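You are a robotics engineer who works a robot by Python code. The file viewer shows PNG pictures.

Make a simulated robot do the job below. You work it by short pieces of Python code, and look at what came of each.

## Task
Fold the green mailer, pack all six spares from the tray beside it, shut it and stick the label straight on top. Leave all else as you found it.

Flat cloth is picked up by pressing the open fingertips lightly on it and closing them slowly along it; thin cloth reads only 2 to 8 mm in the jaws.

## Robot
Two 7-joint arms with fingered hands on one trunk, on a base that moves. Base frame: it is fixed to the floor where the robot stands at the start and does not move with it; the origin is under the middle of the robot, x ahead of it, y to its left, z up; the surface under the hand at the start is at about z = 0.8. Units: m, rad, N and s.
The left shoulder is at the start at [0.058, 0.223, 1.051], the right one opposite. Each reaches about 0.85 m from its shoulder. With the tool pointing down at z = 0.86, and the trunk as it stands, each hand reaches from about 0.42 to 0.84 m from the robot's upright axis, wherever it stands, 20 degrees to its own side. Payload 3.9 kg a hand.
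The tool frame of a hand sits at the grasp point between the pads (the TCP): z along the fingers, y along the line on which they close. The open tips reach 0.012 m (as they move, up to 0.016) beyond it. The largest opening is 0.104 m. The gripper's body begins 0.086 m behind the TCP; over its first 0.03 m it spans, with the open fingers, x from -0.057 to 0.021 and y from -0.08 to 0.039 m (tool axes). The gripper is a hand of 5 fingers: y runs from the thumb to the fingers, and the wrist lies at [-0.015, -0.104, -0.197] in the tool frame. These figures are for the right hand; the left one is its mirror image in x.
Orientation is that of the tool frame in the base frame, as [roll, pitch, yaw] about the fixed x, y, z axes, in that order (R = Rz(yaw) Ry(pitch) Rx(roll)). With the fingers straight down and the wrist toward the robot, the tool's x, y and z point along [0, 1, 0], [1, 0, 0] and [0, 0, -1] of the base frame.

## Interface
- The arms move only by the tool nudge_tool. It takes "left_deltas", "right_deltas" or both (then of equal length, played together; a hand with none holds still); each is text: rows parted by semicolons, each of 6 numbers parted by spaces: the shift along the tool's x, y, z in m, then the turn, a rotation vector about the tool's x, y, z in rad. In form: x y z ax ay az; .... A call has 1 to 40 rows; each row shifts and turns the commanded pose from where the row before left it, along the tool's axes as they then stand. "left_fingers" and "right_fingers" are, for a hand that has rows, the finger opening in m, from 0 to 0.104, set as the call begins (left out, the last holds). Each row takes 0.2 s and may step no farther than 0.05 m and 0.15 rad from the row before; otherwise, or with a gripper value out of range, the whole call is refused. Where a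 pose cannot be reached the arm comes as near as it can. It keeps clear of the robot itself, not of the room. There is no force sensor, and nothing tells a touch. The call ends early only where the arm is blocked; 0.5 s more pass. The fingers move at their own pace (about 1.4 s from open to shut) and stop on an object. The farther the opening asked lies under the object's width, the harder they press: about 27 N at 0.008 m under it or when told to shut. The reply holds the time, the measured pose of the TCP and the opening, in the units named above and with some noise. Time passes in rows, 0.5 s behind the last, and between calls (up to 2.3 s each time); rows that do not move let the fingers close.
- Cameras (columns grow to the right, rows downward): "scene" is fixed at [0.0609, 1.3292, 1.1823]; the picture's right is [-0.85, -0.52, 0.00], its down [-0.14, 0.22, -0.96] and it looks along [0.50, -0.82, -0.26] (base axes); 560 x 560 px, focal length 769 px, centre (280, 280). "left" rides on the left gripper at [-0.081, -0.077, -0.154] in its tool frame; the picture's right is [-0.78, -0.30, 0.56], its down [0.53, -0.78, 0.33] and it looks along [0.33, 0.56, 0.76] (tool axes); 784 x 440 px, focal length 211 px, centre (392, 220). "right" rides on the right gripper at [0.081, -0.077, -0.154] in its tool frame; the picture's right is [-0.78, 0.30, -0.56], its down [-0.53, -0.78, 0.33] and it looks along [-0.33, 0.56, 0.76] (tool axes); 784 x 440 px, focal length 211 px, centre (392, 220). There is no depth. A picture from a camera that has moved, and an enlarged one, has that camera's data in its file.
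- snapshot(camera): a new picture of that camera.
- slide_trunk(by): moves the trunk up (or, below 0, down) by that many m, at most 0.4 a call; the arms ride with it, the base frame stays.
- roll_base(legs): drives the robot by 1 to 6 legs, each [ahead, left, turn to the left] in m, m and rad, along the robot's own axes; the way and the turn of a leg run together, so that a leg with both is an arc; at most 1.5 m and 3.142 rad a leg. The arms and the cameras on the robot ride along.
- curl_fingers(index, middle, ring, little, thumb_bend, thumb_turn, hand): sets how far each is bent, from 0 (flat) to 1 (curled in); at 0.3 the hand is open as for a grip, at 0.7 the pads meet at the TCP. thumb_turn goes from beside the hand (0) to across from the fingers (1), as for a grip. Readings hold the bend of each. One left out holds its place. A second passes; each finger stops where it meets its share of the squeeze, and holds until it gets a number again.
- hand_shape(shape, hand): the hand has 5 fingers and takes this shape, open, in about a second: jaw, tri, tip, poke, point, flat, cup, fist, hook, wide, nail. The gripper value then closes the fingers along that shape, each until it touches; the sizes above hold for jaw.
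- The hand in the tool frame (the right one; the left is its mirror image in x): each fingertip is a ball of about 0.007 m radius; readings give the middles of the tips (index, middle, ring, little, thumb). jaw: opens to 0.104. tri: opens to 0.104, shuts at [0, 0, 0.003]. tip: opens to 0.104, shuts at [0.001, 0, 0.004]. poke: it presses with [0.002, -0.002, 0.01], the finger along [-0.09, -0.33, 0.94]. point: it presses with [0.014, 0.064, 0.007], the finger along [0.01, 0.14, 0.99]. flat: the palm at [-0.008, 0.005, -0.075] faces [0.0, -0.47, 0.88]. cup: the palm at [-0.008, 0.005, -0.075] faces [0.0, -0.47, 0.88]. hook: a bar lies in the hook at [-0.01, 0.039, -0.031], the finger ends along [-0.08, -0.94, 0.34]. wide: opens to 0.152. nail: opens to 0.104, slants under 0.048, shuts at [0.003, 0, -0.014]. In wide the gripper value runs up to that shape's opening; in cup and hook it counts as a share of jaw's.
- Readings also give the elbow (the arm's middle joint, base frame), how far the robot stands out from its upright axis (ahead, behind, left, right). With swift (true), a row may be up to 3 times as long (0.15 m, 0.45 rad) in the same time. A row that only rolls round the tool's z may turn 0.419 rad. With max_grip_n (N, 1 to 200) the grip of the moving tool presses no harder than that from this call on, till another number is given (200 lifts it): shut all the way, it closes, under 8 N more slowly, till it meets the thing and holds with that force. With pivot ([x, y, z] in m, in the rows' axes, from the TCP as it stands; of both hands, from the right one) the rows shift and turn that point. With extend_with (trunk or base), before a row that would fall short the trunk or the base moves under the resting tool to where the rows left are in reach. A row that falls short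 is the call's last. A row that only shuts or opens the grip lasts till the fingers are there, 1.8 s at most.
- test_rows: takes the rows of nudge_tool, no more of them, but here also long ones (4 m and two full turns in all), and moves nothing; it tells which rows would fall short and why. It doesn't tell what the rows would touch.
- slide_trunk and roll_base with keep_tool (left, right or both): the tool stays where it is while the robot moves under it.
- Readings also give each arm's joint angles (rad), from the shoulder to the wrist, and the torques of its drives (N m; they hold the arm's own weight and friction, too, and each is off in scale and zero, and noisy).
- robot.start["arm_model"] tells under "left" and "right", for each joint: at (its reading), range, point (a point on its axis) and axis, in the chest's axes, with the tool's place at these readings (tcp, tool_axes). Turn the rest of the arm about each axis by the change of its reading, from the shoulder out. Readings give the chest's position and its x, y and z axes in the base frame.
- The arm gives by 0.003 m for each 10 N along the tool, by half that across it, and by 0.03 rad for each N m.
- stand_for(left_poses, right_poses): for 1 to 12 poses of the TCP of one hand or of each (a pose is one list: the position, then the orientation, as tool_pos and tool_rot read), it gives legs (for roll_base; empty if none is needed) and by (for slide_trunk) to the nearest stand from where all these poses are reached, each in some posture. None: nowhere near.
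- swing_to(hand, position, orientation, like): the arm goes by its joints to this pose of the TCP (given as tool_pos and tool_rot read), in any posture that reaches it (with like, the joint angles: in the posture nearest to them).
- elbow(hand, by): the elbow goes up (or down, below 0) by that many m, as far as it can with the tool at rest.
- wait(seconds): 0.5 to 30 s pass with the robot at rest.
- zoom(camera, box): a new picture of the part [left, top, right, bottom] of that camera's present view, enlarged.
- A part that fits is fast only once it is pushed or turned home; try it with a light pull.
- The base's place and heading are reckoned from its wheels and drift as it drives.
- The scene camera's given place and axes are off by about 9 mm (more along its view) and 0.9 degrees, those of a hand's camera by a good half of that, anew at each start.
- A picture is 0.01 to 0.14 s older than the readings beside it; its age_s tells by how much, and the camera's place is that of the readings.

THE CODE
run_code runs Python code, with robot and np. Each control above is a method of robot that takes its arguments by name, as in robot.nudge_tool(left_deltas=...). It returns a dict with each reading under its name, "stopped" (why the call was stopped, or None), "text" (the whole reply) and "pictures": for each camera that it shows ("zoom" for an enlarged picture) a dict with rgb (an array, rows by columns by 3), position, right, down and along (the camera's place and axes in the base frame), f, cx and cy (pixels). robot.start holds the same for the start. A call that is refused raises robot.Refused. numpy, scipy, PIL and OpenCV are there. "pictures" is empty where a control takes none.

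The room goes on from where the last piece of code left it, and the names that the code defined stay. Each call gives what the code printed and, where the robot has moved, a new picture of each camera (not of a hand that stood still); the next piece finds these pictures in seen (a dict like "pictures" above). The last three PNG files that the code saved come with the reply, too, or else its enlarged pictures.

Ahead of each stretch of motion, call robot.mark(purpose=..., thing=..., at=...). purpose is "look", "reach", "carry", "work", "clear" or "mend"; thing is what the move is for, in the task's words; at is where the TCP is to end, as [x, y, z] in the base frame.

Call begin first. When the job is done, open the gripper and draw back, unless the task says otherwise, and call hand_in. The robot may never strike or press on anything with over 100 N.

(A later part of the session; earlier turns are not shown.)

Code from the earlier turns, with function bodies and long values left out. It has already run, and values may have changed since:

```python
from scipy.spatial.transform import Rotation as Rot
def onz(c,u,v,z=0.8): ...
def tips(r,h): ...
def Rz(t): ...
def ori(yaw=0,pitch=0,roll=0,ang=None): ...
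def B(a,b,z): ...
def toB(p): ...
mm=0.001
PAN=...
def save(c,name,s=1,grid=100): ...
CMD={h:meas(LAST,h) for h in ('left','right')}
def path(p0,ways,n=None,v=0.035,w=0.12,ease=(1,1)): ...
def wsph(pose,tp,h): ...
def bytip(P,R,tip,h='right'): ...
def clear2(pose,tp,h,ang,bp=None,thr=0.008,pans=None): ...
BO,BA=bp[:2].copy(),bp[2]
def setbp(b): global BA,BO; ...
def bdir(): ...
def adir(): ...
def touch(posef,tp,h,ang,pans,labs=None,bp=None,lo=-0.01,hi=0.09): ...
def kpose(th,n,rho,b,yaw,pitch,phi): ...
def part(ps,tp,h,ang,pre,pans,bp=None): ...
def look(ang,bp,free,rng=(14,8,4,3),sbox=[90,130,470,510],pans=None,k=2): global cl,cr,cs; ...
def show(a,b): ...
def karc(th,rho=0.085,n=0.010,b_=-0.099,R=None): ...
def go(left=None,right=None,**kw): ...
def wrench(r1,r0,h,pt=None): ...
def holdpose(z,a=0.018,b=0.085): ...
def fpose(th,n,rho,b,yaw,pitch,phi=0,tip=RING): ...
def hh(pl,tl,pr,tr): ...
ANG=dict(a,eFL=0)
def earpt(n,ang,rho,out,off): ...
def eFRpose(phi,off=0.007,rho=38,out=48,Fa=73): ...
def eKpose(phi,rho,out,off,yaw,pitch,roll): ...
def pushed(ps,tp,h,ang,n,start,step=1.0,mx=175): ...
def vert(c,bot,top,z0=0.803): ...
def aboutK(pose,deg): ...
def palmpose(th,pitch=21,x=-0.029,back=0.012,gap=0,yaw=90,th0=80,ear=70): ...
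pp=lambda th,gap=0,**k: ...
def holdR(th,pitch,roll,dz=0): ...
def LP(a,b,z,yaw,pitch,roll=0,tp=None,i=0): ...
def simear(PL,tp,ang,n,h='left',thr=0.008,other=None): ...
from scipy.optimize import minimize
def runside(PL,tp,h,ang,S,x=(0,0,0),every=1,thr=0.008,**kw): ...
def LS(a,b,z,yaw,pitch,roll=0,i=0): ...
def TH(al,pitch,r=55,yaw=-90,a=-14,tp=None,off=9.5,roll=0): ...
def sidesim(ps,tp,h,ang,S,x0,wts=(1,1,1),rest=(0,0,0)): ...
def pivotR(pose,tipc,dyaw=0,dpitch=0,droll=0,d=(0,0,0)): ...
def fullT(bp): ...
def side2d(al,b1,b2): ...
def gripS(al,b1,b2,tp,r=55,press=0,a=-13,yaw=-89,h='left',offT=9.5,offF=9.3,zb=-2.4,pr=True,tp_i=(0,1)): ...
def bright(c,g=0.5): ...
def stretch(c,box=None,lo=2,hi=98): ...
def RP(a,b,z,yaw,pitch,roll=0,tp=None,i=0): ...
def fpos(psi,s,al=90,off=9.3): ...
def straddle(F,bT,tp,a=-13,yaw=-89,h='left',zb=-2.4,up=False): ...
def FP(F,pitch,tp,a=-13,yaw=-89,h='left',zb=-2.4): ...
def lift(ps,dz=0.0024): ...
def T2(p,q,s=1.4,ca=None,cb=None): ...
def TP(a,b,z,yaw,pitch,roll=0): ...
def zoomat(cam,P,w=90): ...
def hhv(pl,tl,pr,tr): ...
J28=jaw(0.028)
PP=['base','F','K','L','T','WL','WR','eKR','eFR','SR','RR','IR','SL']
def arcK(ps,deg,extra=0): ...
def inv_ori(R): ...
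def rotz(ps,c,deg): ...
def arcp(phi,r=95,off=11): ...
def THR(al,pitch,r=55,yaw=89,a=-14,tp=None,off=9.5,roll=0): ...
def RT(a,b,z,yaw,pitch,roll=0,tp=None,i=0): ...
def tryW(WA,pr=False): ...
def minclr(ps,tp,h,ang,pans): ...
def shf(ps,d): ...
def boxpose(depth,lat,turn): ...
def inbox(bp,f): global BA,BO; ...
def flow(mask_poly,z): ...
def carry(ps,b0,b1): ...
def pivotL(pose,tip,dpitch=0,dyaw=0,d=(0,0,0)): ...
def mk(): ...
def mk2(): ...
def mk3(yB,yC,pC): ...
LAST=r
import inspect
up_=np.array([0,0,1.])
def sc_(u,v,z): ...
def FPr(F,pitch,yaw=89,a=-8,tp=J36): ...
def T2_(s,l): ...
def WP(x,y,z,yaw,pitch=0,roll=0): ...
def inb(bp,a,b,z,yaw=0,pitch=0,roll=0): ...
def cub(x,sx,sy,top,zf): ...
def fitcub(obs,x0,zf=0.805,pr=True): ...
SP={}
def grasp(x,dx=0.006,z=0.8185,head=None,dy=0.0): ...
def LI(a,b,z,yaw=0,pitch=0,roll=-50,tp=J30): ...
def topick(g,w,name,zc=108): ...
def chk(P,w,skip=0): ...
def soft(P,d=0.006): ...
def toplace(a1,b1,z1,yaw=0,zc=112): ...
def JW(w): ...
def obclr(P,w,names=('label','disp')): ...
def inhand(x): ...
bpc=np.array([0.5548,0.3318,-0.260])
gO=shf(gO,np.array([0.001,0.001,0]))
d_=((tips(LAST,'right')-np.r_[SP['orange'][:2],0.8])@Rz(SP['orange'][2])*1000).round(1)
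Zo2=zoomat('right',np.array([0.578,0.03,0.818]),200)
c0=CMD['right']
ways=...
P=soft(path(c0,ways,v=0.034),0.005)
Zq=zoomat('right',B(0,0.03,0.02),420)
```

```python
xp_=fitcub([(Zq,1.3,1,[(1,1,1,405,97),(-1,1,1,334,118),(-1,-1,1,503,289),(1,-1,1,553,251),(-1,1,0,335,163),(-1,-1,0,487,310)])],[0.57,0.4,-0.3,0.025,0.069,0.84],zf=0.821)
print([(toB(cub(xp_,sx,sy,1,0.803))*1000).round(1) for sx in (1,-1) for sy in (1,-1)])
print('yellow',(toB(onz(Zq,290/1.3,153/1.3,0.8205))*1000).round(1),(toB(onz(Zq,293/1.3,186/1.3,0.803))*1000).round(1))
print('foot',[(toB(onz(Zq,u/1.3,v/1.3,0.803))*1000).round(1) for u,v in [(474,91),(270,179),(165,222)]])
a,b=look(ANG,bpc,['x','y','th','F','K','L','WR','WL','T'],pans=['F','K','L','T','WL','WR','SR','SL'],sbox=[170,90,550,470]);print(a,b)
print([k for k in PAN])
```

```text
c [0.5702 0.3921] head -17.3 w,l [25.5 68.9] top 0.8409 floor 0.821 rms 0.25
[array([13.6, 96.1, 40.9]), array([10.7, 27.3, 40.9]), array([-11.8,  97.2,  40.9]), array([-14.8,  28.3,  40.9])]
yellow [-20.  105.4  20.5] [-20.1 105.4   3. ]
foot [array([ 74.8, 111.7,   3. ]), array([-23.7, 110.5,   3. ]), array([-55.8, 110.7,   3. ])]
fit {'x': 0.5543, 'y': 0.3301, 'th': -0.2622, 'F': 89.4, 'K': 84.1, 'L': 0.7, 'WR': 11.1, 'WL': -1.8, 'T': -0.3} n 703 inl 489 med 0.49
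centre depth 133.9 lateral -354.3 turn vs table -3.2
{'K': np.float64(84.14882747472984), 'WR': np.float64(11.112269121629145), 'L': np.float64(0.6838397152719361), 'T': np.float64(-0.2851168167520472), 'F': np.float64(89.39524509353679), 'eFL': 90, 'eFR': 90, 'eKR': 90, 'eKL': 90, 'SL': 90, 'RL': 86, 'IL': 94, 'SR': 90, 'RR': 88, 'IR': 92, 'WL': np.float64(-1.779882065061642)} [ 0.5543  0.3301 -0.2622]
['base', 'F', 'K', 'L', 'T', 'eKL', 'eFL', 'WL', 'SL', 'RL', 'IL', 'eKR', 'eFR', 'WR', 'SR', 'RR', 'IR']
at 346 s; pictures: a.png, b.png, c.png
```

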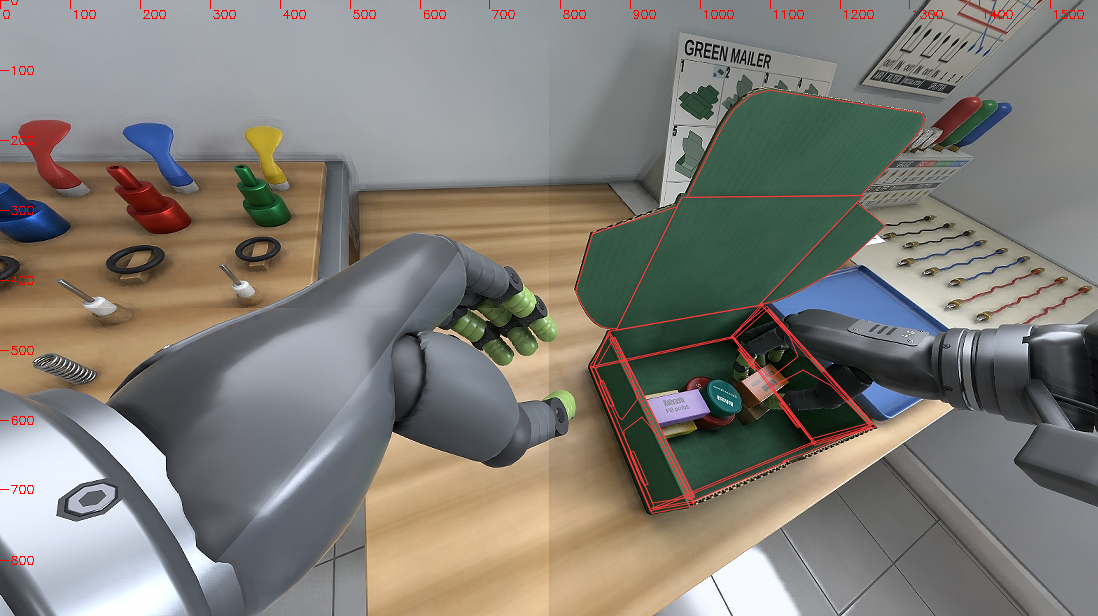

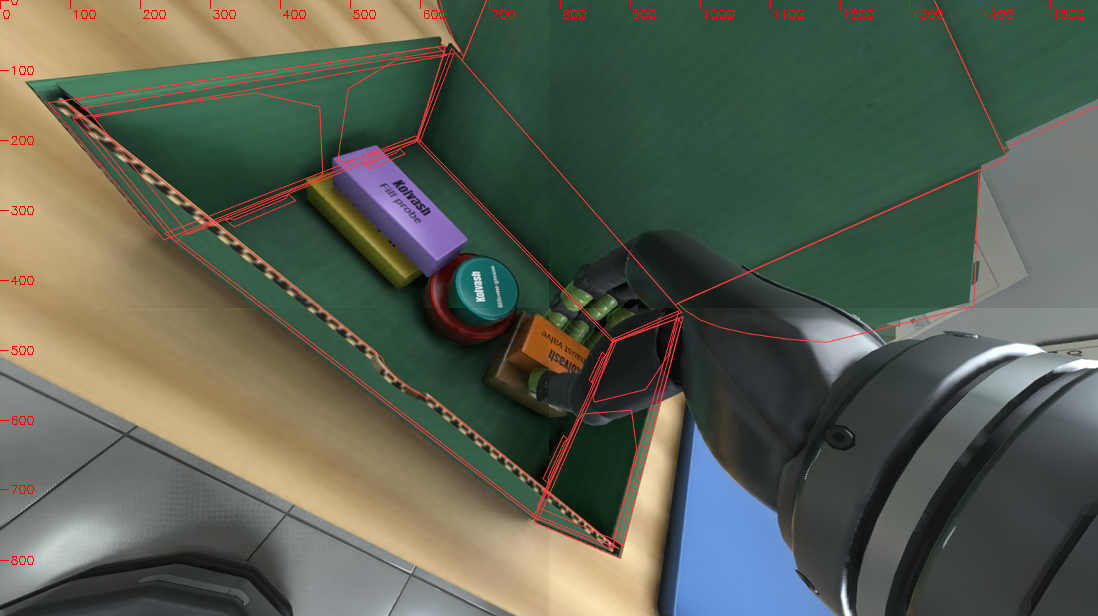

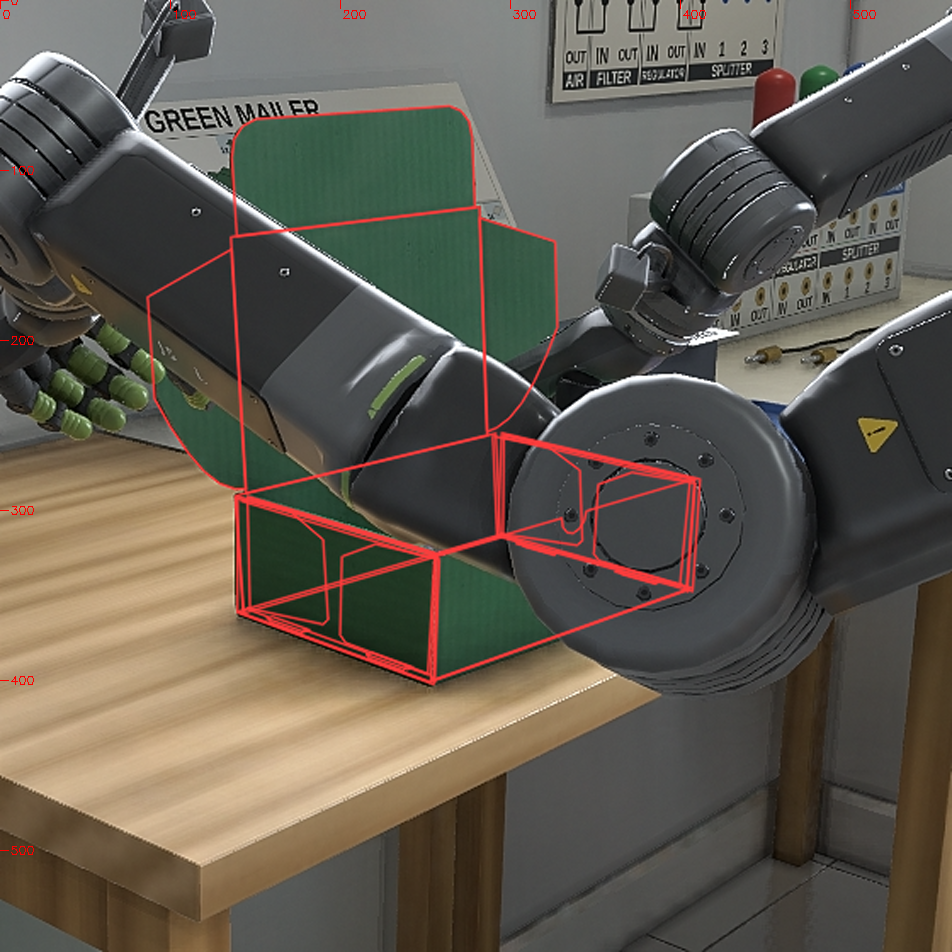

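```python
bpc=np.array([0.5545,0.3309,-0.2612]);setbp(bpc);ANG.update(K=84.2,L=0.7,WR=12,WL=0,T=0,F=89)
WPOL=np.array([(142.5,0),(122,62),(65,62),(48,52.5),(31,41),(18,30),(9,19),(4,8),(2.5,0)],float)
TPOL=np.array([(0,102.5),(44.5,102.5),(54.5,100),(61.5,93),(65,82),(65,-82),(61.5,-93),(54.5,-100),(44.5,-102.5),(0,-102.5)],float)
LPOL=np.array([(0,-107),(0,107),(149.5,107),(149.5,-107)],float)
def lfr(x):
    K,L,WL,WR,T=np.radians(x);f=K+L
    H=np.array([76.3+70.7*np.cos(K),0,1.5+70.7*np.sin(K)]);eu=np.array([np.cos(f),0,np.sin(f)]);en=np.array([-np.sin(f),0,np.cos(f)]);eb=np.array([0,1.,0])
    o={'L':(H,eu,eb,-en,LPOL)}
    for n,s,W in (('WL',1,WL),('WR',-1,WR)):
        o[n]=(H+s*107*eb,eu,np.sin(W)*en+s*np.cos(W)*eb,-np.cos(W)*en+s*np.sin(W)*eb,WPOL)
    o['T']=(H+149.5*eu,np.cos(T)*eu+np.sin(T)*en,eb,-np.cos(T)*en+np.sin(T)*eu,TPOL)
    return o
def polyq(q,pol):
    A=pol;Bq=np.roll(pol,-1,0);d=Bq-A;t=np.clip(((q[:,None]-A)*d).sum(-1)/(d*d).sum(-1),0,1);c=A+t[...,None]*d
    dd=((q[:,None]-c)**2).sum(-1);j=dd.argmin(1);cl_=c[np.arange(len(q)),j]
    cr_=d[:,0]*(q[:,None,1]-A[:,1])-d[:,1]*(q[:,None,0]-A[:,0]);ins=(cr_>=0).all(1)|(cr_<=0).all(1)
    return np.where(ins[:,None],q,cl_)
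def sdist(p,rad,fr):
    o,e1,e2,n,pol=fr;q=np.c_[(p-o)@e1,(p-o)@e2];c=polyq(q,pol);Q=o+c[:,:1]*e1+c[:,1:]*e2;v=p-Q;d=np.linalg.norm(v,axis=1)
    return d-rad-1.5,v/d[:,None],c
_e=np.vstack([np.linspace(WPOL[i],WPOL[i+1],max(2,int(np.linalg.norm(WPOL[i]-WPOL[i+1])/2.5)),endpoint=False) for i in range(len(WPOL)-1)])
def rimpen(fr,s):
    o,e1,e2,n,pol=fr;P=o+_e[:,:1]*e1+_e[:,1:]*e2+1.5*n;bb=s*P[:,1]
    D=np.c_[74.2-P[:,2],bb-110.7,120-bb,73.5-P[:,0]];j=D.argmin(1);return D.min(1),j,P
KC=np.array([3.5,3.2,2.1,2.1,3.1])  # N mm / deg
def lsim(steps,x0,mx0,mup=0.6,muc=0.7,kc=6.0,show=4,gr=1.0,pr=True):
    x=np.array(x0,float);mx=np.array(mx0,float);prev=None;log=[]
    for it,(p,rad,l) in enumerate(steps):
        if prev is None: prev=p
        dp=p-prev;prev=p;xo=x.copy();fo=lfr(xo)
        near={n:np.where(sdist(p,rad,fo[n])[0]<4)[0] for n in fo}
        fric=[];rf=[]
        def E(y):
            f=lfr(y);e=np.sum(0.5*KC*(y-mx/2)**2+5*KC*np.sqrt((y-xo)**2+1e-3))*np.pi/180
            e+=0.5*40*(max(0,84.2-y[0])**2+max(0,y[0]-90.5)**2)+0.5*100*max(0,y[0]+y[1]-180)**2
            e+=gr*(0.14*(f['L'][0][2]+75*f['L'][1][2])+0.06*(f['T'][0][2]+30*f['T'][1][2])+0.06*(f['WL'][0][2]+80*f['WL'][1][2]+25*f['WL'][2][2]))
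            for n,k in near.items():
                if len(k): d=sdist(p[k],rad[k],f[n])[0];e+=0.5*kc*np.sum(np.minimum(d,0)**2)
            for n,s in (('WL',1),('WR',-1)):
                d=rimpen(f[n],s)[0];e+=0.5*kc*max(0,d.max())**2
            for n,c,nr,lam,du,mu in fric:
                u_=(f[n][0]+c[0]*f[n][1]+c[1]*f[n][2])-(fo[n][0]+c[0]*fo[n][1]+c[1]*fo[n][2])-du;u_=u_-nr*(u_@nr);e+=mu*lam*np.sqrt(u_@u_+1e-3)
            return e
        def contacts(y):
            f=lfr(y);o=[];nm=[]
            for n,k in near.items():
                if len(k):
                    d,nr,c=sdist(p[k],rad[k],f[n])
                    for i in np.where(d<0)[0]: o.append((n,c[i],nr[i],-kc*d[i],dp[k[i]],mup));nm.append('%s/%s(%.0f,%.0f)%.1fN'%(n,l[k[i]],c[i][0],c[i][1],-kc*d[i]))
            for n,s in (('WL',1),('WR',-1)):
                d,j,P=rimpen(f[n],s);i=d.argmax()
                if d[i]>0: o.append((n,_e[i],np.array([[0,0,1.],[0,1,0],[0,1,0],[1,0,0]][j[i]]),kc*d[i],np.zeros(3),muc));nm.append('%s/rim%s(%.0f,%.0f)%.1fN'%(n,'TIOB'[j[i]],_e[i][0],_e[i][1],kc*d[i]))
            return o,nm
        fric=lsim.fr if it else []
        if it:
            # carry the last normal forces over, with this step's finger motion
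            fric=[(n,c,nr,lam,(dp[np.linalg.norm(p-(fo[n][0]+c[0]*fo[n][1]+c[1]*fo[n][2]),axis=1).argmin()] if mu==mup else du),mu) for n,c,nr,lam,du,mu in fric]
        for rep in range(2):
            x=minimize(E,x,method='BFGS',options=dict(gtol=2e-3,maxiter=60)).x
            fric,nm=contacts(x)
        lsim.fr=fric;mx=np.maximum(mx,x);log.append((x.copy(),nm))
        if pr and (it%show==0 or it==len(steps)-1): print(it,np.round(x,0),'th %.0f'%(180-x[0]-x[1]),nm)
    return x,mx,log
def sph(ps,tp,h):
    p,rad,l=wsph(ps,tp,h);return toB(p)*1000,rad*1000,np.array([h[0]+q for q in l])
def both(pl,tl,pr,tr):
    A=sph(pl,tl,'left');Bq=sph(pr,tr,'right');return tuple(np.concatenate([u,v]) for u,v in zip(A,Bq))
def wingpt(K,L,W,u,r,s,off=9):
    o,e1,e2,n,_=lfr([K,L,W,W,0])['WL' if s>0 else 'WR'];return o+u*e1+r*e2+off*n
J32=JW(0.032)
def WI(p,s,roll=46,yaw=0,pitch=0,tp=J32): return LP(*p,-yaw,pitch,-roll,tp,0) if s>0 else RP(*p,yaw,pitch,roll,tp,0)
def wplan(u=96,r=47,r2=None,Wend=97):
    r2=r if r2 is None else r2
    keys=[(84.2,0.7,-6,r),(86,3,15,r),(89,9,35,r),(90,14,55,r2),(90,16,78,r2),(90,17,Wend,r2),(90,30,Wend,r2),(90,44,Wend,r2)]
    return {s:[WI(wingpt(K,L,W,u,rr,s),s) for K,L,W,rr in keys] for s in (1,-1)}
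import time as _t
wp=wplan();t0=_t.time()
FL=path(wp[1][0],wp[1][1:],n=100,ease=(0,0));FR=path(wp[-1][0],wp[-1][1:],n=100,ease=(0,0))
x_,mx_,lg=lsim([both(a_,J32,b_,J32) for a_,b_ in zip(FL,FR)],[84.2,0.7,0,12,0],[145,2,0,20,0],show=6)
print(_t.time()-t0)
```

```text
0 [84.  1. -0. 12. -0.] th 95 []
6 [84.  5.  1. 12. -0.] th 91 ['WL/lindex3(96,47)0.3N']
12 [84.  9.  4. 12. -0.] th 86 ['WL/lindex3(96,47)0.3N']
18 [85. 12.  7. 12.  0.] th 82 ['WL/lindex3(96,47)0.3N', 'WL/lmiddle3(84,58)0.1N']
24 [87. 14. 11. 12.  0.] th 79 ['WL/lindex3(97,46)0.2N', 'WL/lmiddle3(84,57)0.2N']
30 [89. 16. 12. 12.  0.] th 74 ['WL/lmiddle3(85,56)0.3N', 'WR/rmiddle3(85,56)0.2N']
36 [91. 21. 12. 12.  0.] th 68 ['WL/lmiddle3(86,54)0.4N', 'WR/rmiddle3(86,54)0.2N']
42 [91. 28. 12. 13.  0.] th 61 ['WL/lmiddle3(88,50)0.2N', 'WL/lring3(80,62)0.3N', 'WR/rmiddle3(88,51)0.3N']
48 [91. 33. 16. 16.  0.] th 56 ['WL/lmiddle3(90,46)0.1N', 'WL/lring3(82,61)0.4N', 'WR/rmiddle3(90,46)0.1N', 'WR/rring3(82,61)0.3N']
54 [91. 38. 18. 18.  0.] th 51 ['WL/lring3(86,55)0.5N', 'WR/rring3(85,54)0.5N']
60 [91. 44. 18. 18.  0.] th 45 ['WL/lring3(88,45)0.6N', 'WR/rring3(89,45)0.5N']
66 [91. 49. 18. 18.  0.] th 41 ['WL/lring3(90,34)0.4N', 'WR/rring3(91,34)0.9N', 'WL/rimT(4,8)1.0N', 'WR/rimT(4,8)1.3N']
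72 [91. 53. 17. 17.  0.] th 37 ['WL/lring3(92,27)0.9N', 'WR/rring3(91,27)0.4N', 'WL/rimT(4,8)2.3N', 'WR/rimT(4,8)1.8N']
78 [91. 58. 21. 20.  0.] th 32 ['WL/lring3(94,27)5.2N', 'WL/lthumb3(139,10)0.5N', 'WR/rring3(93,27)6.7N', 'WR/rthumb3(139,11)1.5N', 'WR/rthumb3(139,10)4.2N', 'WL/rimT(5,11)7.9N', 'WR/rimT(5,11)6.6N']
84 [91. 63. 24. 24.  0.] th 26 ['WL/lmiddle3(100,12)2.5N', 'WL/lring3(95,28)8.9N', 'WL/lthumb3(139,9)6.0N', 'WR/rmiddle3(100,12)2.5N', 'WR/rring3(95,28)9.0N', 'WR/rthumb3(139,9)6.0N', 'WL/rimT(5,11)14.6N', 'WR/rimT(5,11)14.6N']
90 [91. 68. 29. 29.  0.] th 21 ['WL/lmiddle3(101,12)5.1N', 'WL/lring3(97,28)6.6N', 'WL/lthumb3(140,8)6.8N', 'WR/rmiddle3(101,12)5.1N', 'WR/rring3(97,28)6.6N', 'WR/rthumb3(140,8)6.8N', 'WL/rimO(5,11)17.0N', 'WR/rimO(5,11)17.0N']
96 [91. 73. 31. 31.  0.] th 16 ['L/lthumb3(149,107)5.4N', 'L/rthumb3(149,-107)5.4N', 'WL/lmiddle3(102,12)6.1N', 'WL/lring3(98,29)5.6N', 'WL/lthumb3(141,6)2.3N', 'WR/rmiddle3(102,12)6.1N', 'WR/rring3(98,29)5.6N', 'WR/rthumb3(141,6)2.3N', 'WL/rimO(5,11)18.0N', 'WR/rimO(5,11)18.0N']
99 [91. 76. 32. 32.  0.] th 13 ['L/lthumb3(150,107)8.3N', 'L/rthumb3(150,-107)8.3N', 'WL/lmiddle3(102,12)6.8N', 'WL/lring3(99,29)5.3N', 'WR/rmiddle3(102,12)6.8N', 'WR/rring3(99,29)5.4N', 'WL/rimO(5,11)18.4N', 'WR/rimO(5,11)18.4N']
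19.012943744659424
at 346 s; pictures: none, as the robot has not moved
```

```python
J0=np.array([[6,7,4],[-11,7,4],[-27,8,0],[-42,10,-12],[0,-8,3]])*mm
def wpose(K,L,W,u,r,s,mis,roll,lag=0.0):
    """TCP on the wing's mid plane; the pinch plane is turned by W-mis about the wing hinge; the hand turns with the lid by (1-lag)"""
    p=wingpt(K,L,W,u,r,s,0)
    f=(K+L-90)*(1-lag)
    R=Rz(BA)@Rot.from_euler('y',-f,degrees=True).as_matrix()@ori(s*(W-mis),0,-s*roll,ang=0.0)
    return (B(*(p*mm)),R)
def pinchplan(u=100,r=42,roll=42,lag=0.4,keys=None):
    keys=keys or [(84.2,1,0,0),(85,2,22,-4),(87,4,48,2),(89,7,72,14),(90,10,95,30),(90,26,95,30),(90,43,95,30)]
    o={}
    for s in (1,-1):
        o[s]=[wpose(K,L,(12 if (s<0 and i==0) else W),u,r,s,mis,roll,lag) for i,(K,L,W,mis) in enumerate(keys)]
    return o
pp_=pinchplan()
FL=path(pp_[1][0],pp_[1][1:],n=90,ease=(0,0));FR=path(pp_[-1][0],pp_[-1][1:],n=90,ease=(0,0))
Jp=J0.copy();Jp[:4,1]-=0.001;Jp[4,1]+=0.001
x_,mx_,lg=lsim([both(a_,Jp,b_,Jp) for a_,b_ in zip(FL,FR)],[84.2,0.7,0,12,0],[145,2,0,20,0],show=8,kc=2.0)
for i in list(range(0,90,10))+[89]:
    A_=dict(ANG);A_.update(zip(('K','L','WL','WR','T'),lg[i][0]))
    print(i,hh(FL[i],J0,FR[i],J0),[c for c in clear2(FL[i],J0,'left',A_,thr=0.012,pans=PP+['RL','IL']) if c[:2]!='WL'],[c for c in clear2(FR[i],J0,'right',A_,thr=0.012,pans=PP) if c[:2]!='WR'])
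```

```text
0 [84.  1.  3. 15. -0.] th 95 ['WL/lindex3(101,35)5.6N', 'WL/lmiddle3(90,47)3.9N', 'WL/lring3(82,62)0.5N', 'WL/lthumb3(100,43)3.0N', 'WL/lthumb3(98,40)6.6N', 'WR/rindex3(101,35)5.6N', 'WR/rmiddle3(90,47)4.0N', 'WR/rring3(82,62)0.5N', 'WR/rthumb3(100,43)3.0N', 'WR/rthumb3(97,40)6.6N']
8 [84.  1.  8. 20. -0.] th 95 ['WL/lindex3(102,35)4.6N', 'WL/lmiddle3(90,48)4.0N', 'WL/lring3(82,62)1.6N', 'WL/lthumb3(101,43)3.4N', 'WL/lthumb3(98,40)7.2N', 'WR/rindex3(101,36)5.2N', 'WR/rmiddle3(90,48)4.0N', 'WR/rring3(82,62)1.0N', 'WR/rthumb3(100,43)3.1N', 'WR/rthumb3(97,41)6.8N']
16 [84.  1. 15. 26. -0.] th 94 ['WL/lindex3(101,35)4.1N', 'WL/lmiddle3(90,48)4.0N', 'WL/lring3(82,62)2.2N', 'WL/lthumb3(101,43)3.6N', 'WL/lthumb3(98,40)7.4N', 'WR/rindex3(101,36)5.2N', 'WR/rmiddle3(89,48)4.1N', 'WR/rring3(82,62)1.2N', 'WR/rthumb3(100,44)3.1N', 'WR/rthumb3(97,41)6.8N']
24 [85.  2. 22. 34. -0.] th 93 ['WL/lindex3(101,35)3.7N', 'WL/lmiddle3(90,48)4.1N', 'WL/lring3(82,62)2.9N', 'WL/lthumb3(104,45)0.1N', 'WL/lthumb3(101,42)3.9N', 'WL/lthumb3(98,40)7.7N', 'WR/rindex3(101,36)5.4N', 'WR/rmiddle3(89,49)4.2N', 'WR/rring3(81,62)1.0N', 'WR/rthumb3(100,44)3.1N', 'WR/rthumb3(97,42)6.7N']
32 [85.  3. 29. 42. -0.] th 92 ['WL/lindex3(101,35)3.5N', 'WL/lmiddle3(90,47)4.3N', 'WL/lring3(82,62)3.2N', 'WL/lthumb3(104,45)0.2N', 'WL/lthumb3(101,42)4.0N', 'WL/lthumb3(98,39)7.8N', 'WR/rindex3(101,36)6.0N', 'WR/rmiddle3(89,49)4.3N', 'WR/rring3(81,62)0.4N', 'WR/rthumb3(100,45)2.9N', 'WR/rthumb3(97,42)6.3N']
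40 [86.  3. 38. 50. -0.] th 90 ['WL/lindex3(101,34)4.1N', 'WL/lmiddle3(90,47)4.4N', 'WL/lring3(82,61)2.7N', 'WL/lthumb3(104,44)0.2N', 'WL/lthumb3(101,42)3.8N', 'WL/lthumb3(98,39)7.4N', 'WR/rindex3(104,39)0.1N', 'WR/rindex3(100,36)6.6N', 'WR/rmiddle3(89,49)4.2N', 'WR/rthumb3(100,46)2.9N', 'WR/rthumb3(97,43)6.0N']
48 [88.  3. 48. 61. -0.] th 88 ['WL/lindex3(101,33)4.9N', 'WL/lmiddle3(90,46)4.5N', 'WL/lring3(82,60)2.0N', 'WL/lthumb3(104,44)0.3N', 'WL/lthumb3(101,41)3.6N', 'WL/lthumb3(98,38)6.9N', 'WR/rindex3(103,38)0.8N', 'WR/rindex3(100,36)7.7N', 'WR/rmiddle3(89,48)3.8N', 'WR/rthumb3(103,49)0.5N', 'WR/rthumb3(100,46)3.1N', 'WR/rthumb3(97,43)5.8N']
56 [90.  5. 62. 74. -0.] th 85 ['WL/lindex3(104,34)0.5N', 'WL/lindex3(101,32)7.5N', 'WL/lmiddle3(90,45)4.4N', 'WL/lthumb3(104,45)0.5N', 'WL/lthumb3(101,42)3.1N', 'WL/lthumb3(98,39)5.7N', 'WR/rindex3(103,37)2.4N', 'WR/rindex3(100,35)9.8N', 'WR/rmiddle3(89,48)3.1N', 'WR/rthumb3(103,50)1.7N', 'WR/rthumb3(100,47)3.6N', 'WR/rthumb3(97,44)5.5N']
64 [90.  8. 83. 93. -0.] th 82 ['WL/lindex3(104,31)5.1N', 'WL/lindex3(101,30)12.9N', 'WL/lmiddle3(90,42)3.6N', 'WL/lthumb2(122,62)0.1N', 'WL/lthumb2(121,61)0.6N', 'WL/lthumb2(117,58)0.7N', 'WL/lthumb2(114,55)0.8N', 'WL/lthumb3(108,49)1.0N', 'WL/lthumb3(105,46)2.2N', 'WL/lthumb3(101,43)3.3N', 'WL/lthumb3(98,40)4.4N', 'WR/rindex3(106,36)0.6N', 'WR/rindex3(103,35)8.6N', 'WR/rindex3(100,35)16.6N', 'WR/rmiddle3(89,46)4.5N', 'WR/rthumb2(119,62)1.3N', 'WR/rthumb2(116,62)2.8N', 'WR/rthumb2(112,61)2.8N', 'WR/rthumb3(112,61)0.8N', 'WR/rthumb3(109,58)1.2N', 'WR/rthumb3(106,55)1.7N', 'WR/rthumb3(103,52)2.1N', 'WR/rthumb3(100,49)2.6N', 'WR/rthumb3(97,45)3.1N']
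72 [90. 17. 95. 94.  0.] th 73 ['WL/lindex3(108,30)2.0N', 'WL/lindex3(105,30)9.9N', 'WL/lindex3(101,29)17.9N', 'WL/lmiddle3(92,42)5.2N', 'WL/lthumb2(122,61)2.1N', 'WL/lthumb2(123,60)3.5N', 'WL/lthumb2(120,57)2.9N', 'WL/lthumb2(117,55)2.3N', 'WL/lthumb3(117,55)0.3N', 'WL/lthumb3(113,52)0.7N', 'WL/lthumb3(110,49)1.1N', 'WL/lthumb3(106,46)1.5N', 'WL/lthumb3(103,43)1.8N', 'WL/lthumb3(99,40)2.2N', 'WR/rindex3(105,37)1.0N', 'WR/rindex3(102,36)9.0N', 'WR/rindex3(98,36)17.0N', 'WR/rmiddle3(88,48)4.4N', 'WR/rthumb2(119,62)1.7N', 'WR/rthumb2(116,62)3.1N', 'WR/rthumb2(113,62)3.1N', 'WR/rthumb3(113,62)1.1N', 'WR/rthumb3(109,59)1.5N', 'WR/rthumb3(106,56)1.9N', 'WR/rthumb3(103,53)2.3N', 'WR/rthumb3(99,50)2.7N', 'WR/rthumb3(96,47)3.0N']
80 [90. 29. 94. 94.  0.] th 61 ['WL/lindex3(106,32)1.2N', 'WL/lindex3(103,32)9.1N', 'WL/lindex3(100,32)17.0N', 'WL/lmiddle3(91,45)4.6N', 'WL/lthumb2(122,61)1.1N', 'WL/lthumb2(123,60)3.1N', 'WL/lthumb2(120,58)2.7N', 'WL/lthumb2(117,56)2.2N', 'WL/lthumb3(117,56)0.2N', 'WL/lthumb3(113,53)0.8N', 'WL/lthumb3(109,51)1.3N', 'WL/lthumb3(106,48)1.8N', 'WL/lthumb3(102,45)2.3N', 'WL/lthumb3(98,43)2.8N', 'WR/rindex3(105,36)0.9N', 'WR/rindex3(102,35)8.8N', 'WR/rindex3(98,35)16.7N', 'WR/rmiddle3(89,48)4.4N', 'WR/rthumb2(122,62)0.8N', 'WR/rthumb2(122,62)2.9N', 'WR/rthumb2(118,62)3.0N', 'WR/rthumb2(115,60)2.5N', 'WR/rthumb3(115,60)0.5N', 'WR/rthumb3(111,57)1.0N', 'WR/rthumb3(108,54)1.5N', 'WR/rthumb3(104,52)2.0N', 'WR/rthumb3(101,49)2.5N', 'WR/rthumb3(97,46)3.0N']
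88 [90. 41. 94. 94.  0.] th 49 ['WL/lindex3(105,34)1.0N', 'WL/lindex3(102,34)8.9N', 'WL/lindex3(98,34)16.7N', 'WL/lmiddle3(90,48)4.3N', 'WL/lthumb2(122,61)0.4N', 'WL/lthumb2(122,61)2.9N', 'WL/lthumb2(121,59)2.8N', 'WL/lthumb2(117,57)2.3N', 'WL/lthumb3(117,57)0.3N', 'WL/lthumb3(113,55)0.9N', 'WL/lthumb3(109,52)1.4N', 'WL/lthumb3(105,50)2.0N', 'WL/lthumb3(102,48)2.5N', 'WL/lthumb3(98,45)3.0N', 'WR/rindex3(105,34)1.0N', 'WR/rindex3(101,34)8.8N', 'WR/rindex3(98,34)16.7N', 'WR/rmiddle3(90,48)4.3N', 'WR/rthumb2(122,62)0.4N', 'WR/rthumb2(122,61)3.0N', 'WR/rthumb2(120,59)2.8N', 'WR/rthumb2(117,57)2.3N', 'WR/rthumb3(117,57)0.3N', 'WR/rthumb3(113,55)0.9N', 'WR/rthumb3(109,53)1.4N', 'WR/rthumb3(105,50)2.0N', 'WR/rthumb3(101,48)2.5N', 'WR/rthumb3(98,46)3.0N']
89 [90. 42. 94. 94.  0.] th 48 ['WL/lindex3(105,34)1.0N', 'WL/lindex3(101,34)8.8N', 'WL/lindex3(98,34)16.7N', 'WL/lmiddle3(90,48)4.2N', 'WL/lthumb2(122,61)0.3N', 'WL/lthumb2(122,61)2.9N', 'WL/lthumb2(121,59)2.8N', 'WL/lthumb2(117,57)2.4N', 'WL/lthumb3(117,57)0.4N', 'WL/lthumb3(113,55)0.9N', 'WL/lthumb3(109,52)1.4N', 'WL/lthumb3(105,50)2.0N', 'WL/lthumb3(102,48)2.5N', 'WL/lthumb3(98,45)3.1N', 'WR/rindex3(105,34)1.0N', 'WR/rindex3(101,34)8.8N', 'WR/rindex3(98,34)16.7N', 'WR/rmiddle3(90,48)4.2N', 'WR/rthumb2(122,61)0.3N', 'WR/rthumb2(122,61)2.9N', 'WR/rthumb2(121,59)2.8N', 'WR/rthumb2(117,57)2.4N', 'WR/rthumb3(117,57)0.4N', 'WR/rthumb3(113,55)0.9N', 'WR/rthumb3(109,52)1.4N', 'WR/rthumb3(105,50)2.0N', 'WR/rthumb3(102,48)2.5N', 'WR/rthumb3(98,45)3.1N']
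0 index3-index3 269 [] []
10 index3-index3 271 [] []
20 camera-camera 252 [] []
30 camera-camera 216 [] []
40 camera-camera 176 [] []
50 camera-camera 132 [] []
60 camera-camera 78 [] []
70 wrist-wrist 21 [] []
80 wrist-wrist 22 [] []
89 wrist-wrist 22 ['SL:little3- 8.4', 'RL:little3- 8.1'] ['SR:little3- 8.4', 'RR:little3- 8.1']
at 346 s; pictures: none, as the robot has not moved
```

```python
def JWW(w): return J0+(J28-J0)*min(w,0.028)/0.028+(JW(w)-JW(0.028))*(w>0.028)
def brief_(nm):
    o={}
    for q in nm:
        k,f=q.rsplit(')',1);key=k.split('(')[0];f=float(f[:-1])
        if key not in o: o[key]=[k+')',0,0]
        if f>o[key][2]: o[key][0]=k+')';o[key][2]=f
        o[key][1]+=f
    return ['%s%.1f'%(v[0],v[1]) for v in o.values()]
def showlog(lg,ev,side='WL'):
    for i in list(range(0,len(lg),ev))+[len(lg)-1]: x=lg[i][0];print(i,np.round(x),'th %.0f'%(180-x[0]-x[1]),[q for q in brief_(lg[i][1]) if side is None or not q.startswith('WR')])
U_,R_=100,43
def plan2(roll=42,Wp=63,mis=17):
    o={}
    for s in (1,-1):
        W0=0 if s>0 else 12
        A=[wpose(84.2,0.7,W0,U_,R_,s,-6 if s>0 else 0,roll,1),wpose(85,2,W0+(Wp-W0)*0.3,U_,R_,s,-3,roll,1),wpose(87,4,W0+(Wp-W0)*0.65,U_,R_,s,5,roll,1),wpose(89,6,Wp,U_,R_,s,mis,roll,1)]
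        o[s]=A
    return o
def ipose(K,L,W,s,yaw,tp,u=101,r=36,roll=42,off=9.0):
    return bytip(B(*(wingpt(K,L,W,u,r,s,off)*mm)),ori(s*yaw,0,-s*roll),tp[0],'left' if s>0 else 'right')
p2_=plan2()
def steps2(n=45): 
    FL=path(p2_[1][0],p2_[1][1:],n=n,ease=(0,0));FR=path(p2_[-1][0],p2_[-1][1:],n=n,ease=(0,0));return [both(a_,Jp,b_,Jp) for a_,b_ in zip(FL,FR)]
keys3=[(89,6,63,46,0.0,7.5),(89.5,7,66,44,0.015,8.3),(90,8,72,38,0.03,9),(90,10,84,20,0.03,9),(90,12,96,2,0.03,9),(90,27,96,-3,0.03,9),(90,43,96,-3,0.03,9)]
def steps3(n=10):
    S_=[];PS=[]
    for k0,k1 in zip(keys3,keys3[1:]):
        for t in np.linspace(0,1,n+1)[1:]:
            K,L,W,y,w,off=np.array(k0)+(np.array(k1)-k0)*t;tp=JWW(w)
            pl_,pr_=ipose(K,L,W,1,y,tp,off=off),ipose(K,L,W,-1,y,tp,off=off);S_.append(both(pl_,tp,pr_,tp));PS.append((pl_,pr_,tp))
    return S_,PS
S3,PS3=steps3()
for mu_ in (0.45,0.8):
    x_,mx_,lg=lsim(steps2()+S3,[84.2,0.7,0,12,0],[145,2,0,20,0],kc=2.5,mup=mu_,pr=False);print('mu',mu_);showlog(lg,7)
```

```text
Traceback (most recent call last):
  File "code272", line 36, in <module>
    x_,mx_,lg=lsim(steps2()+S3,[84.2,0.7,0,12,0],[145,2,0,20,0],kc=2.5,mup=mu_,pr=False);print('mu',mu_);showlog(lg,7)
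              ~~~~^^^^^^^^^^^^^^^^^^^^^^^^^^^^^^^^^^^^^^^^^^^^^^^^^^^^^^^^^^^^^^^^^^^^^^
  File "code270", line 31, in lsim
    dp=p-prev;prev=p;xo=x.copy();fo=lfr(xo)
       ~^~~~~
ValueError: operands could not be broadcast together with shapes (334,3) (338,3)
at 346 s; pictures: none, as the robot has not moved
```

```python
src=inspect.getsource(lsim).replace("dp=p-prev;prev=p;","dp=dpf(p,l,prev,pl_ if it else l);prev=p;pl_=l;")
def dpf(p,l,q,lq):
    if len(p)==len(q) and (l==lq).all(): return p-q
    o=np.zeros_like(p)
    for n in set(l):
        a_=np.where(l==n)[0];b_=np.where(lq==n)[0]
        t=np.linspace(0,1,len(a_));tq_=np.linspace(0,1,len(b_))
        o[a_]=p[a_]-np.c_[[np.interp(t,tq_,q[b_,j]) for j in range(3)]].T
    return o
exec(src)
for mu_ in (0.45,0.8):
    x_,mx_,lg=lsim(steps2()+S3,[84.2,0.7,0,12,0],[145,2,0,20,0],kc=2.5,mup=mu_,pr=False);print('mu',mu_);showlog(lg,7)
```

```text
mu 0.45
0 [84.  1.  3. 13. -0.] th 95 ['WL/lindex3(102,36)5.0', 'WL/lmiddle3(90,49)4.8', 'WL/lring3(82,62)2.9', 'WL/lthumb3(97,41)13.5']
7 [84.  0. 11. 17. -0.] th 95 ['WL/lindex3(102,37)6.4', 'WL/lmiddle3(90,49)4.6', 'WL/lring3(82,62)1.1', 'WL/lthumb3(97,41)12.1']
14 [84.  1. 19. 22. -0.] th 94 ['WL/lindex3(102,37)7.0', 'WL/lmiddle3(90,49)4.8', 'WL/lring3(82,62)0.5', 'WL/lthumb3(97,42)11.5']
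21 [85.  2. 28. 27. -0.] th 93 ['WL/lindex3(101,37)7.8', 'WL/lmiddle3(89,49)4.9', 'WL/lthumb3(97,42)11.3']
28 [86.  3. 38. 33. -0.] th 91 ['WL/lindex3(101,36)8.9', 'WL/lmiddle3(89,49)4.7', 'WL/lthumb3(97,43)11.4']
35 [88.  3. 47. 43. -0.] th 89 ['WL/lindex3(100,36)10.2', 'WL/lmiddle3(89,49)4.9', 'WL/lthumb3(97,43)12.3']
42 [89.  5. 60. 58. -0.] th 86 ['WL/lindex3(100,34)14.5', 'WL/lmiddle3(89,47)4.6', 'WL/lthumb3(98,43)14.4']
49 [91.  7. 62. 62. -0.] th 83 ['WL/lindex3(102,32)2.2']
56 [91. 10. 62. 62.  0.] th 80 ['WL/lindex3(102,30)2.0']
63 [91. 13. 62. 62.  0.] th 76 ['WL/lindex3(104,27)2.3']
70 [90. 20. 62. 62.  0.] th 69 ['WL/lindex3(105,18)3.3', 'WL/rimT(4,8)1.3']
77 [91. 30. 47. 47.  0.] th 60 ['WL/lindex3(107,6)2.5', 'WL/rimT(4,8)2.4']
84 [91. 35. 37. 36.  0.] th 54 ['L/lindex3(107,107)0.3', 'L/rindex3(107,-107)0.3', 'WL/lindex3(107,0)0.3', 'WL/rimT(4,8)2.1']
91 [91. 46. 33. 33.  0.] th 44 ['L/lindex3(107,107)0.3', 'L/rindex3(107,-107)0.3', 'WL/lindex3(107,0)0.3', 'WL/lmiddle3(98,15)0.1', 'WL/rimT(5,11)4.3']
98 [91. 57. 32. 32.  0.] th 32 ['WL/lmiddle3(99,15)1.2', 'WL/rimT(5,11)7.3']
104 [91. 67. 29. 29.  0.] th 22 ['WL/lmiddle3(101,16)3.6', 'WL/lring3(97,32)0.4', 'WL/lthumb3(138,13)2.3', 'WL/rimO(5,11)7.2']
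mu 0.8
0 [84.  1.  2. 13. -0.] th 95 ['WL/lindex3(102,36)5.0', 'WL/lmiddle3(90,49)4.8', 'WL/lring3(82,62)3.0', 'WL/lthumb3(97,41)13.5']
7 [84.  0. 11. 17. -0.] th 96 ['WL/lindex3(102,37)6.3', 'WL/lmiddle3(90,49)4.6', 'WL/lring3(82,62)1.1', 'WL/lthumb3(97,41)12.2']
14 [84.  1. 19. 21. -0.] th 94 ['WL/lindex3(102,37)6.9', 'WL/lmiddle3(90,49)4.8', 'WL/lring3(82,62)0.6', 'WL/lthumb3(97,42)11.7']
21 [85.  2. 28. 27. -0.] th 93 ['WL/lindex3(101,37)7.7', 'WL/lmiddle3(89,49)5.0', 'WL/lthumb3(97,42)11.3']
28 [86.  3. 38. 33. -0.] th 91 ['WL/lindex3(101,36)8.8', 'WL/lmiddle3(89,49)4.7', 'WL/lthumb3(97,43)11.4']
35 [88.  3. 47. 43. -0.] th 89 ['WL/lindex3(100,36)10.3', 'WL/lmiddle3(89,49)4.9', 'WL/lthumb3(97,43)12.3']
42 [89.  5. 60. 58. -0.] th 86 ['WL/lindex3(100,35)14.6', 'WL/lmiddle3(89,47)4.6', 'WL/lthumb3(98,43)14.4']
49 [91.  6. 63. 63. -0.] th 84 ['WL/lindex3(101,34)2.3']
56 [91.  8. 65. 65.  0.] th 82 ['WL/lindex3(101,33)2.4']
63 [91.  9. 68. 68.  0.] th 80 ['WL/lindex3(102,33)2.5']
70 [91. 11. 76. 76.  0.] th 78 ['WL/lindex3(102,32)2.9']
77 [91. 13. 85. 85.  0.] th 76 ['WL/lindex3(103,30)3.3']
84 [91. 15. 95. 95.  0.] th 74 ['WL/lindex3(103,29)3.8']
91 [90. 26. 95. 95.  0.] th 64 ['WL/lindex3(103,29)3.6']
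98 [90. 37. 95. 95.  0.] th 53 ['WL/lindex3(103,29)3.5']
104 [90. 47. 95. 95.  0.] th 43 ['WL/lindex3(103,29)3.5']
at 346 s; pictures: none, as the robot has not moved
```

```python
U_,R_=100,49
def plan2(roll=44):
    o={}
    for s in (1,-1):
        W0=0 if s>0 else 12
        o[s]=[wpose(84.2,0.7,W0,U_,R_,s,W0-12,roll,1),wpose(85,1.5,24+W0*0.4,U_,R_,s,2+W0*0.4,roll,1),wpose(87,3,52,U_,R_,s,14,roll,1),wpose(88,5,81,U_,R_,s,28,roll,1)]
    return o
p2_=plan2()
for s,h in ((1,'left'),(-1,'right')):
    t=toB(p2_[s][-1][0]+p2_[s][-1][1]@(J0[0]*([-1,1,1] if s>0 else 1)))*1000;o,e1,e2,n,_=lfr([88,5,81,81,0])['WL' if s>0 else 'WR'];print((t-o)@e1,(t-o)@e2,(t-o)@n,inv_ori(p2_[s][-1][1]),inv_ori(p2_[s][0][1]))
keys3=[(88,5,81,53,0.0,7.5),(88,5.5,82,50,0.015,8.3),(89,6,84,44,0.03,9),(90,8,90,22,0.03,9),(90,11,96,0,0.03,9),(90,27,96,-3,0.03,9),(90,42,96,-3,0.03,9)]
def ipose(K,L,W,s,yaw,tp,u=100,r=41,roll=44,off=9.0):
    return bytip(B(*(wingpt(K,L,W,u,r,s,off)*mm)),ori(s*yaw,0,-s*roll),tp[0],'left' if s>0 else 'right')
S3,PS3=steps3()
for mu_ in (0.35,0.7):
    x_,mx_,lg=lsim(steps2()+S3,[84.2,0.7,0,12,0],[145,2,0,20,0],kc=2.5,mup=mu_,pr=False);print('mu',mu_);showlog(lg,7)
for i in list(range(0,60,8))+[59]:
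    A_=dict(ANG);A_.update(zip(('K','L','WL','WR','T'),lg[45+i][0]));pl_,pr_,tp=PS3[i]
    print(i,hh(pl_,tp,pr_,tp),[c for c in clear2(pl_,tp,'left',A_,thr=0.015,pans=PP+['RL','IL'])],[c for c in clear2(pr_,tp,'right',A_,thr=0.012,pans=PP) if c[:2]!='WR'])
```

```text
100.77180783559868 39.39613433181745 2.8583346361851185 [ 53.   0. -44.] [ 12.   0. -44.]
100.7718078355987 39.3961343318176 2.8583346361851514 [-53.   0.  44.] [-12.   0.  44.]
mu 0.35
0 [84.  1.  4. 15. -0.] th 95 ['WL/lindex3(102,43)4.6', 'WL/lmiddle3(90,55)7.1', 'WL/lring3(82,62)0.1', 'WL/lthumb3(97,46)12.3']
7 [85.  1. 18. 24. -0.] th 94 ['WL/lindex3(102,41)6.6', 'WL/lmiddle3(90,53)5.5', 'WL/lthumb3(98,46)11.4']
14 [86.  1. 29. 33. -0.] th 92 ['WL/lindex3(102,41)7.9', 'WL/lmiddle3(90,53)5.0', 'WL/lthumb3(98,46)11.4']
21 [87.  2. 40. 42. -0.] th 91 ['WL/lindex3(102,39)10.1', 'WL/lmiddle3(90,51)4.6', 'WL/lthumb3(98,46)12.2']
28 [89.  2. 52. 51. -0.] th 89 ['WL/lindex3(101,39)12.9', 'WL/lmiddle3(90,51)4.3', 'WL/lthumb3(98,47)13.5']
35 [89.  3. 63. 63. -0.] th 88 ['WL/lindex3(101,38)17.3', 'WL/lmiddle3(90,50)4.1', 'WL/lthumb2(113,62)0.1', 'WL/lthumb3(98,47)15.7']
42 [89.  4. 76. 76. -0.] th 87 ['WL/lindex3(101,37)25.4', 'WL/lmiddle3(90,49)5.2', 'WL/lthumb2(114,62)4.2', 'WL/lthumb3(98,47)16.8']
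49 [89.  6. 80. 80.  0.] th 85 ['WL/lindex3(101,37)3.4', 'WL/lthumb3(99,52)0.6']
56 [89.  7. 81. 81.  0.] th 84 ['WL/lindex3(101,36)2.6']
63 [90.  7. 82. 82.  0.] th 83 ['WL/lindex3(101,36)2.6']
70 [91.  9. 86. 86.  0.] th 81 ['WL/lindex3(101,36)2.8']
77 [91. 11. 91. 91.  0.] th 78 ['WL/lindex3(102,35)3.0']
84 [91. 14. 95. 95.  0.] th 76 ['WL/lindex3(102,35)3.2']
91 [90. 25. 96. 96.  0.] th 64 ['WL/lindex3(102,35)3.0']
98 [90. 36. 96. 96.  0.] th 54 ['WL/lindex3(102,35)2.9']
104 [90. 45. 96. 96.  0.] th 45 ['WL/lindex3(102,35)2.9']
mu 0.7
0 [84.  1.  4. 15. -0.] th 95 ['WL/lindex3(102,43)4.6', 'WL/lmiddle3(90,55)7.1', 'WL/lring3(82,62)0.1', 'WL/lthumb3(97,46)12.3']
7 [85.  1. 18. 25. -0.] th 94 ['WL/lindex3(102,41)6.7', 'WL/lmiddle3(90,53)5.4', 'WL/lthumb3(98,46)11.4']
14 [86.  1. 30. 33. -0.] th 92 ['WL/lindex3(102,41)8.1', 'WL/lmiddle3(90,53)4.8', 'WL/lthumb3(98,47)11.5']
21 [87.  2. 41. 42. -0.] th 91 ['WL/lindex3(101,40)10.4', 'WL/lmiddle3(90,52)4.5', 'WL/lthumb3(98,47)12.3']
28 [88.  2. 52. 52. -0.] th 90 ['WL/lindex3(101,39)13.3', 'WL/lmiddle3(90,51)4.2', 'WL/lthumb3(98,47)13.6']
35 [89.  3. 64. 63. -0.] th 88 ['WL/lindex3(101,39)17.6', 'WL/lmiddle3(90,51)4.1', 'WL/lthumb2(113,62)0.1', 'WL/lthumb3(98,48)16.0']
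42 [89.  4. 76. 76. -0.] th 87 ['WL/lindex3(101,38)25.3', 'WL/lmiddle3(90,50)5.0', 'WL/lthumb2(114,62)3.7', 'WL/lthumb3(98,48)17.9']
49 [89.  6. 81. 81.  0.] th 85 ['WL/lindex3(101,37)3.5', 'WL/lthumb3(99,53)0.7']
56 [89.  7. 81. 81.  0.] th 84 ['WL/lindex3(101,37)2.5']
63 [90.  7. 82. 82.  0.] th 83 ['WL/lindex3(101,37)2.6']
70 [91.  8. 86. 86.  0.] th 81 ['WL/lindex3(101,37)2.8']
77 [91. 11. 91. 91.  0.] th 79 ['WL/lindex3(102,36)2.9']
84 [91. 13. 95. 95.  0.] th 76 ['WL/lindex3(102,36)3.1']
91 [90. 25. 96. 96.  0.] th 65 ['WL/lindex3(102,36)2.9']
98 [90. 36. 96. 96.  0.] th 54 ['WL/lindex3(102,36)2.8']
104 [90. 45. 96. 96.  0.] th 45 ['WL/lindex3(102,36)2.8']
0 camera-camera 111 ['WL:index3- -4.2'] []
8 camera-camera 111 ['WL:index3- -1.0'] []
16 camera-camera 119 ['WL:index3- -1.0'] []
24 camera-camera 165 ['WL:index3- -1.1'] []
32 thumb3-thumb3 199 ['WL:index3- -1.2'] []
40 index3-index3 208 ['WL:index3- -1.2'] []
48 index3-index3 208 ['WL:index3- -1.2'] []
56 index3-index3 208 ['L:index2+ 14.8', 'WL:index3- -1.2'] []
59 index3-index3 208 ['L:index2+ 14.7', 'WL:index3- -1.2'] []
at 346 s; pictures: none, as the robot has not moved
```

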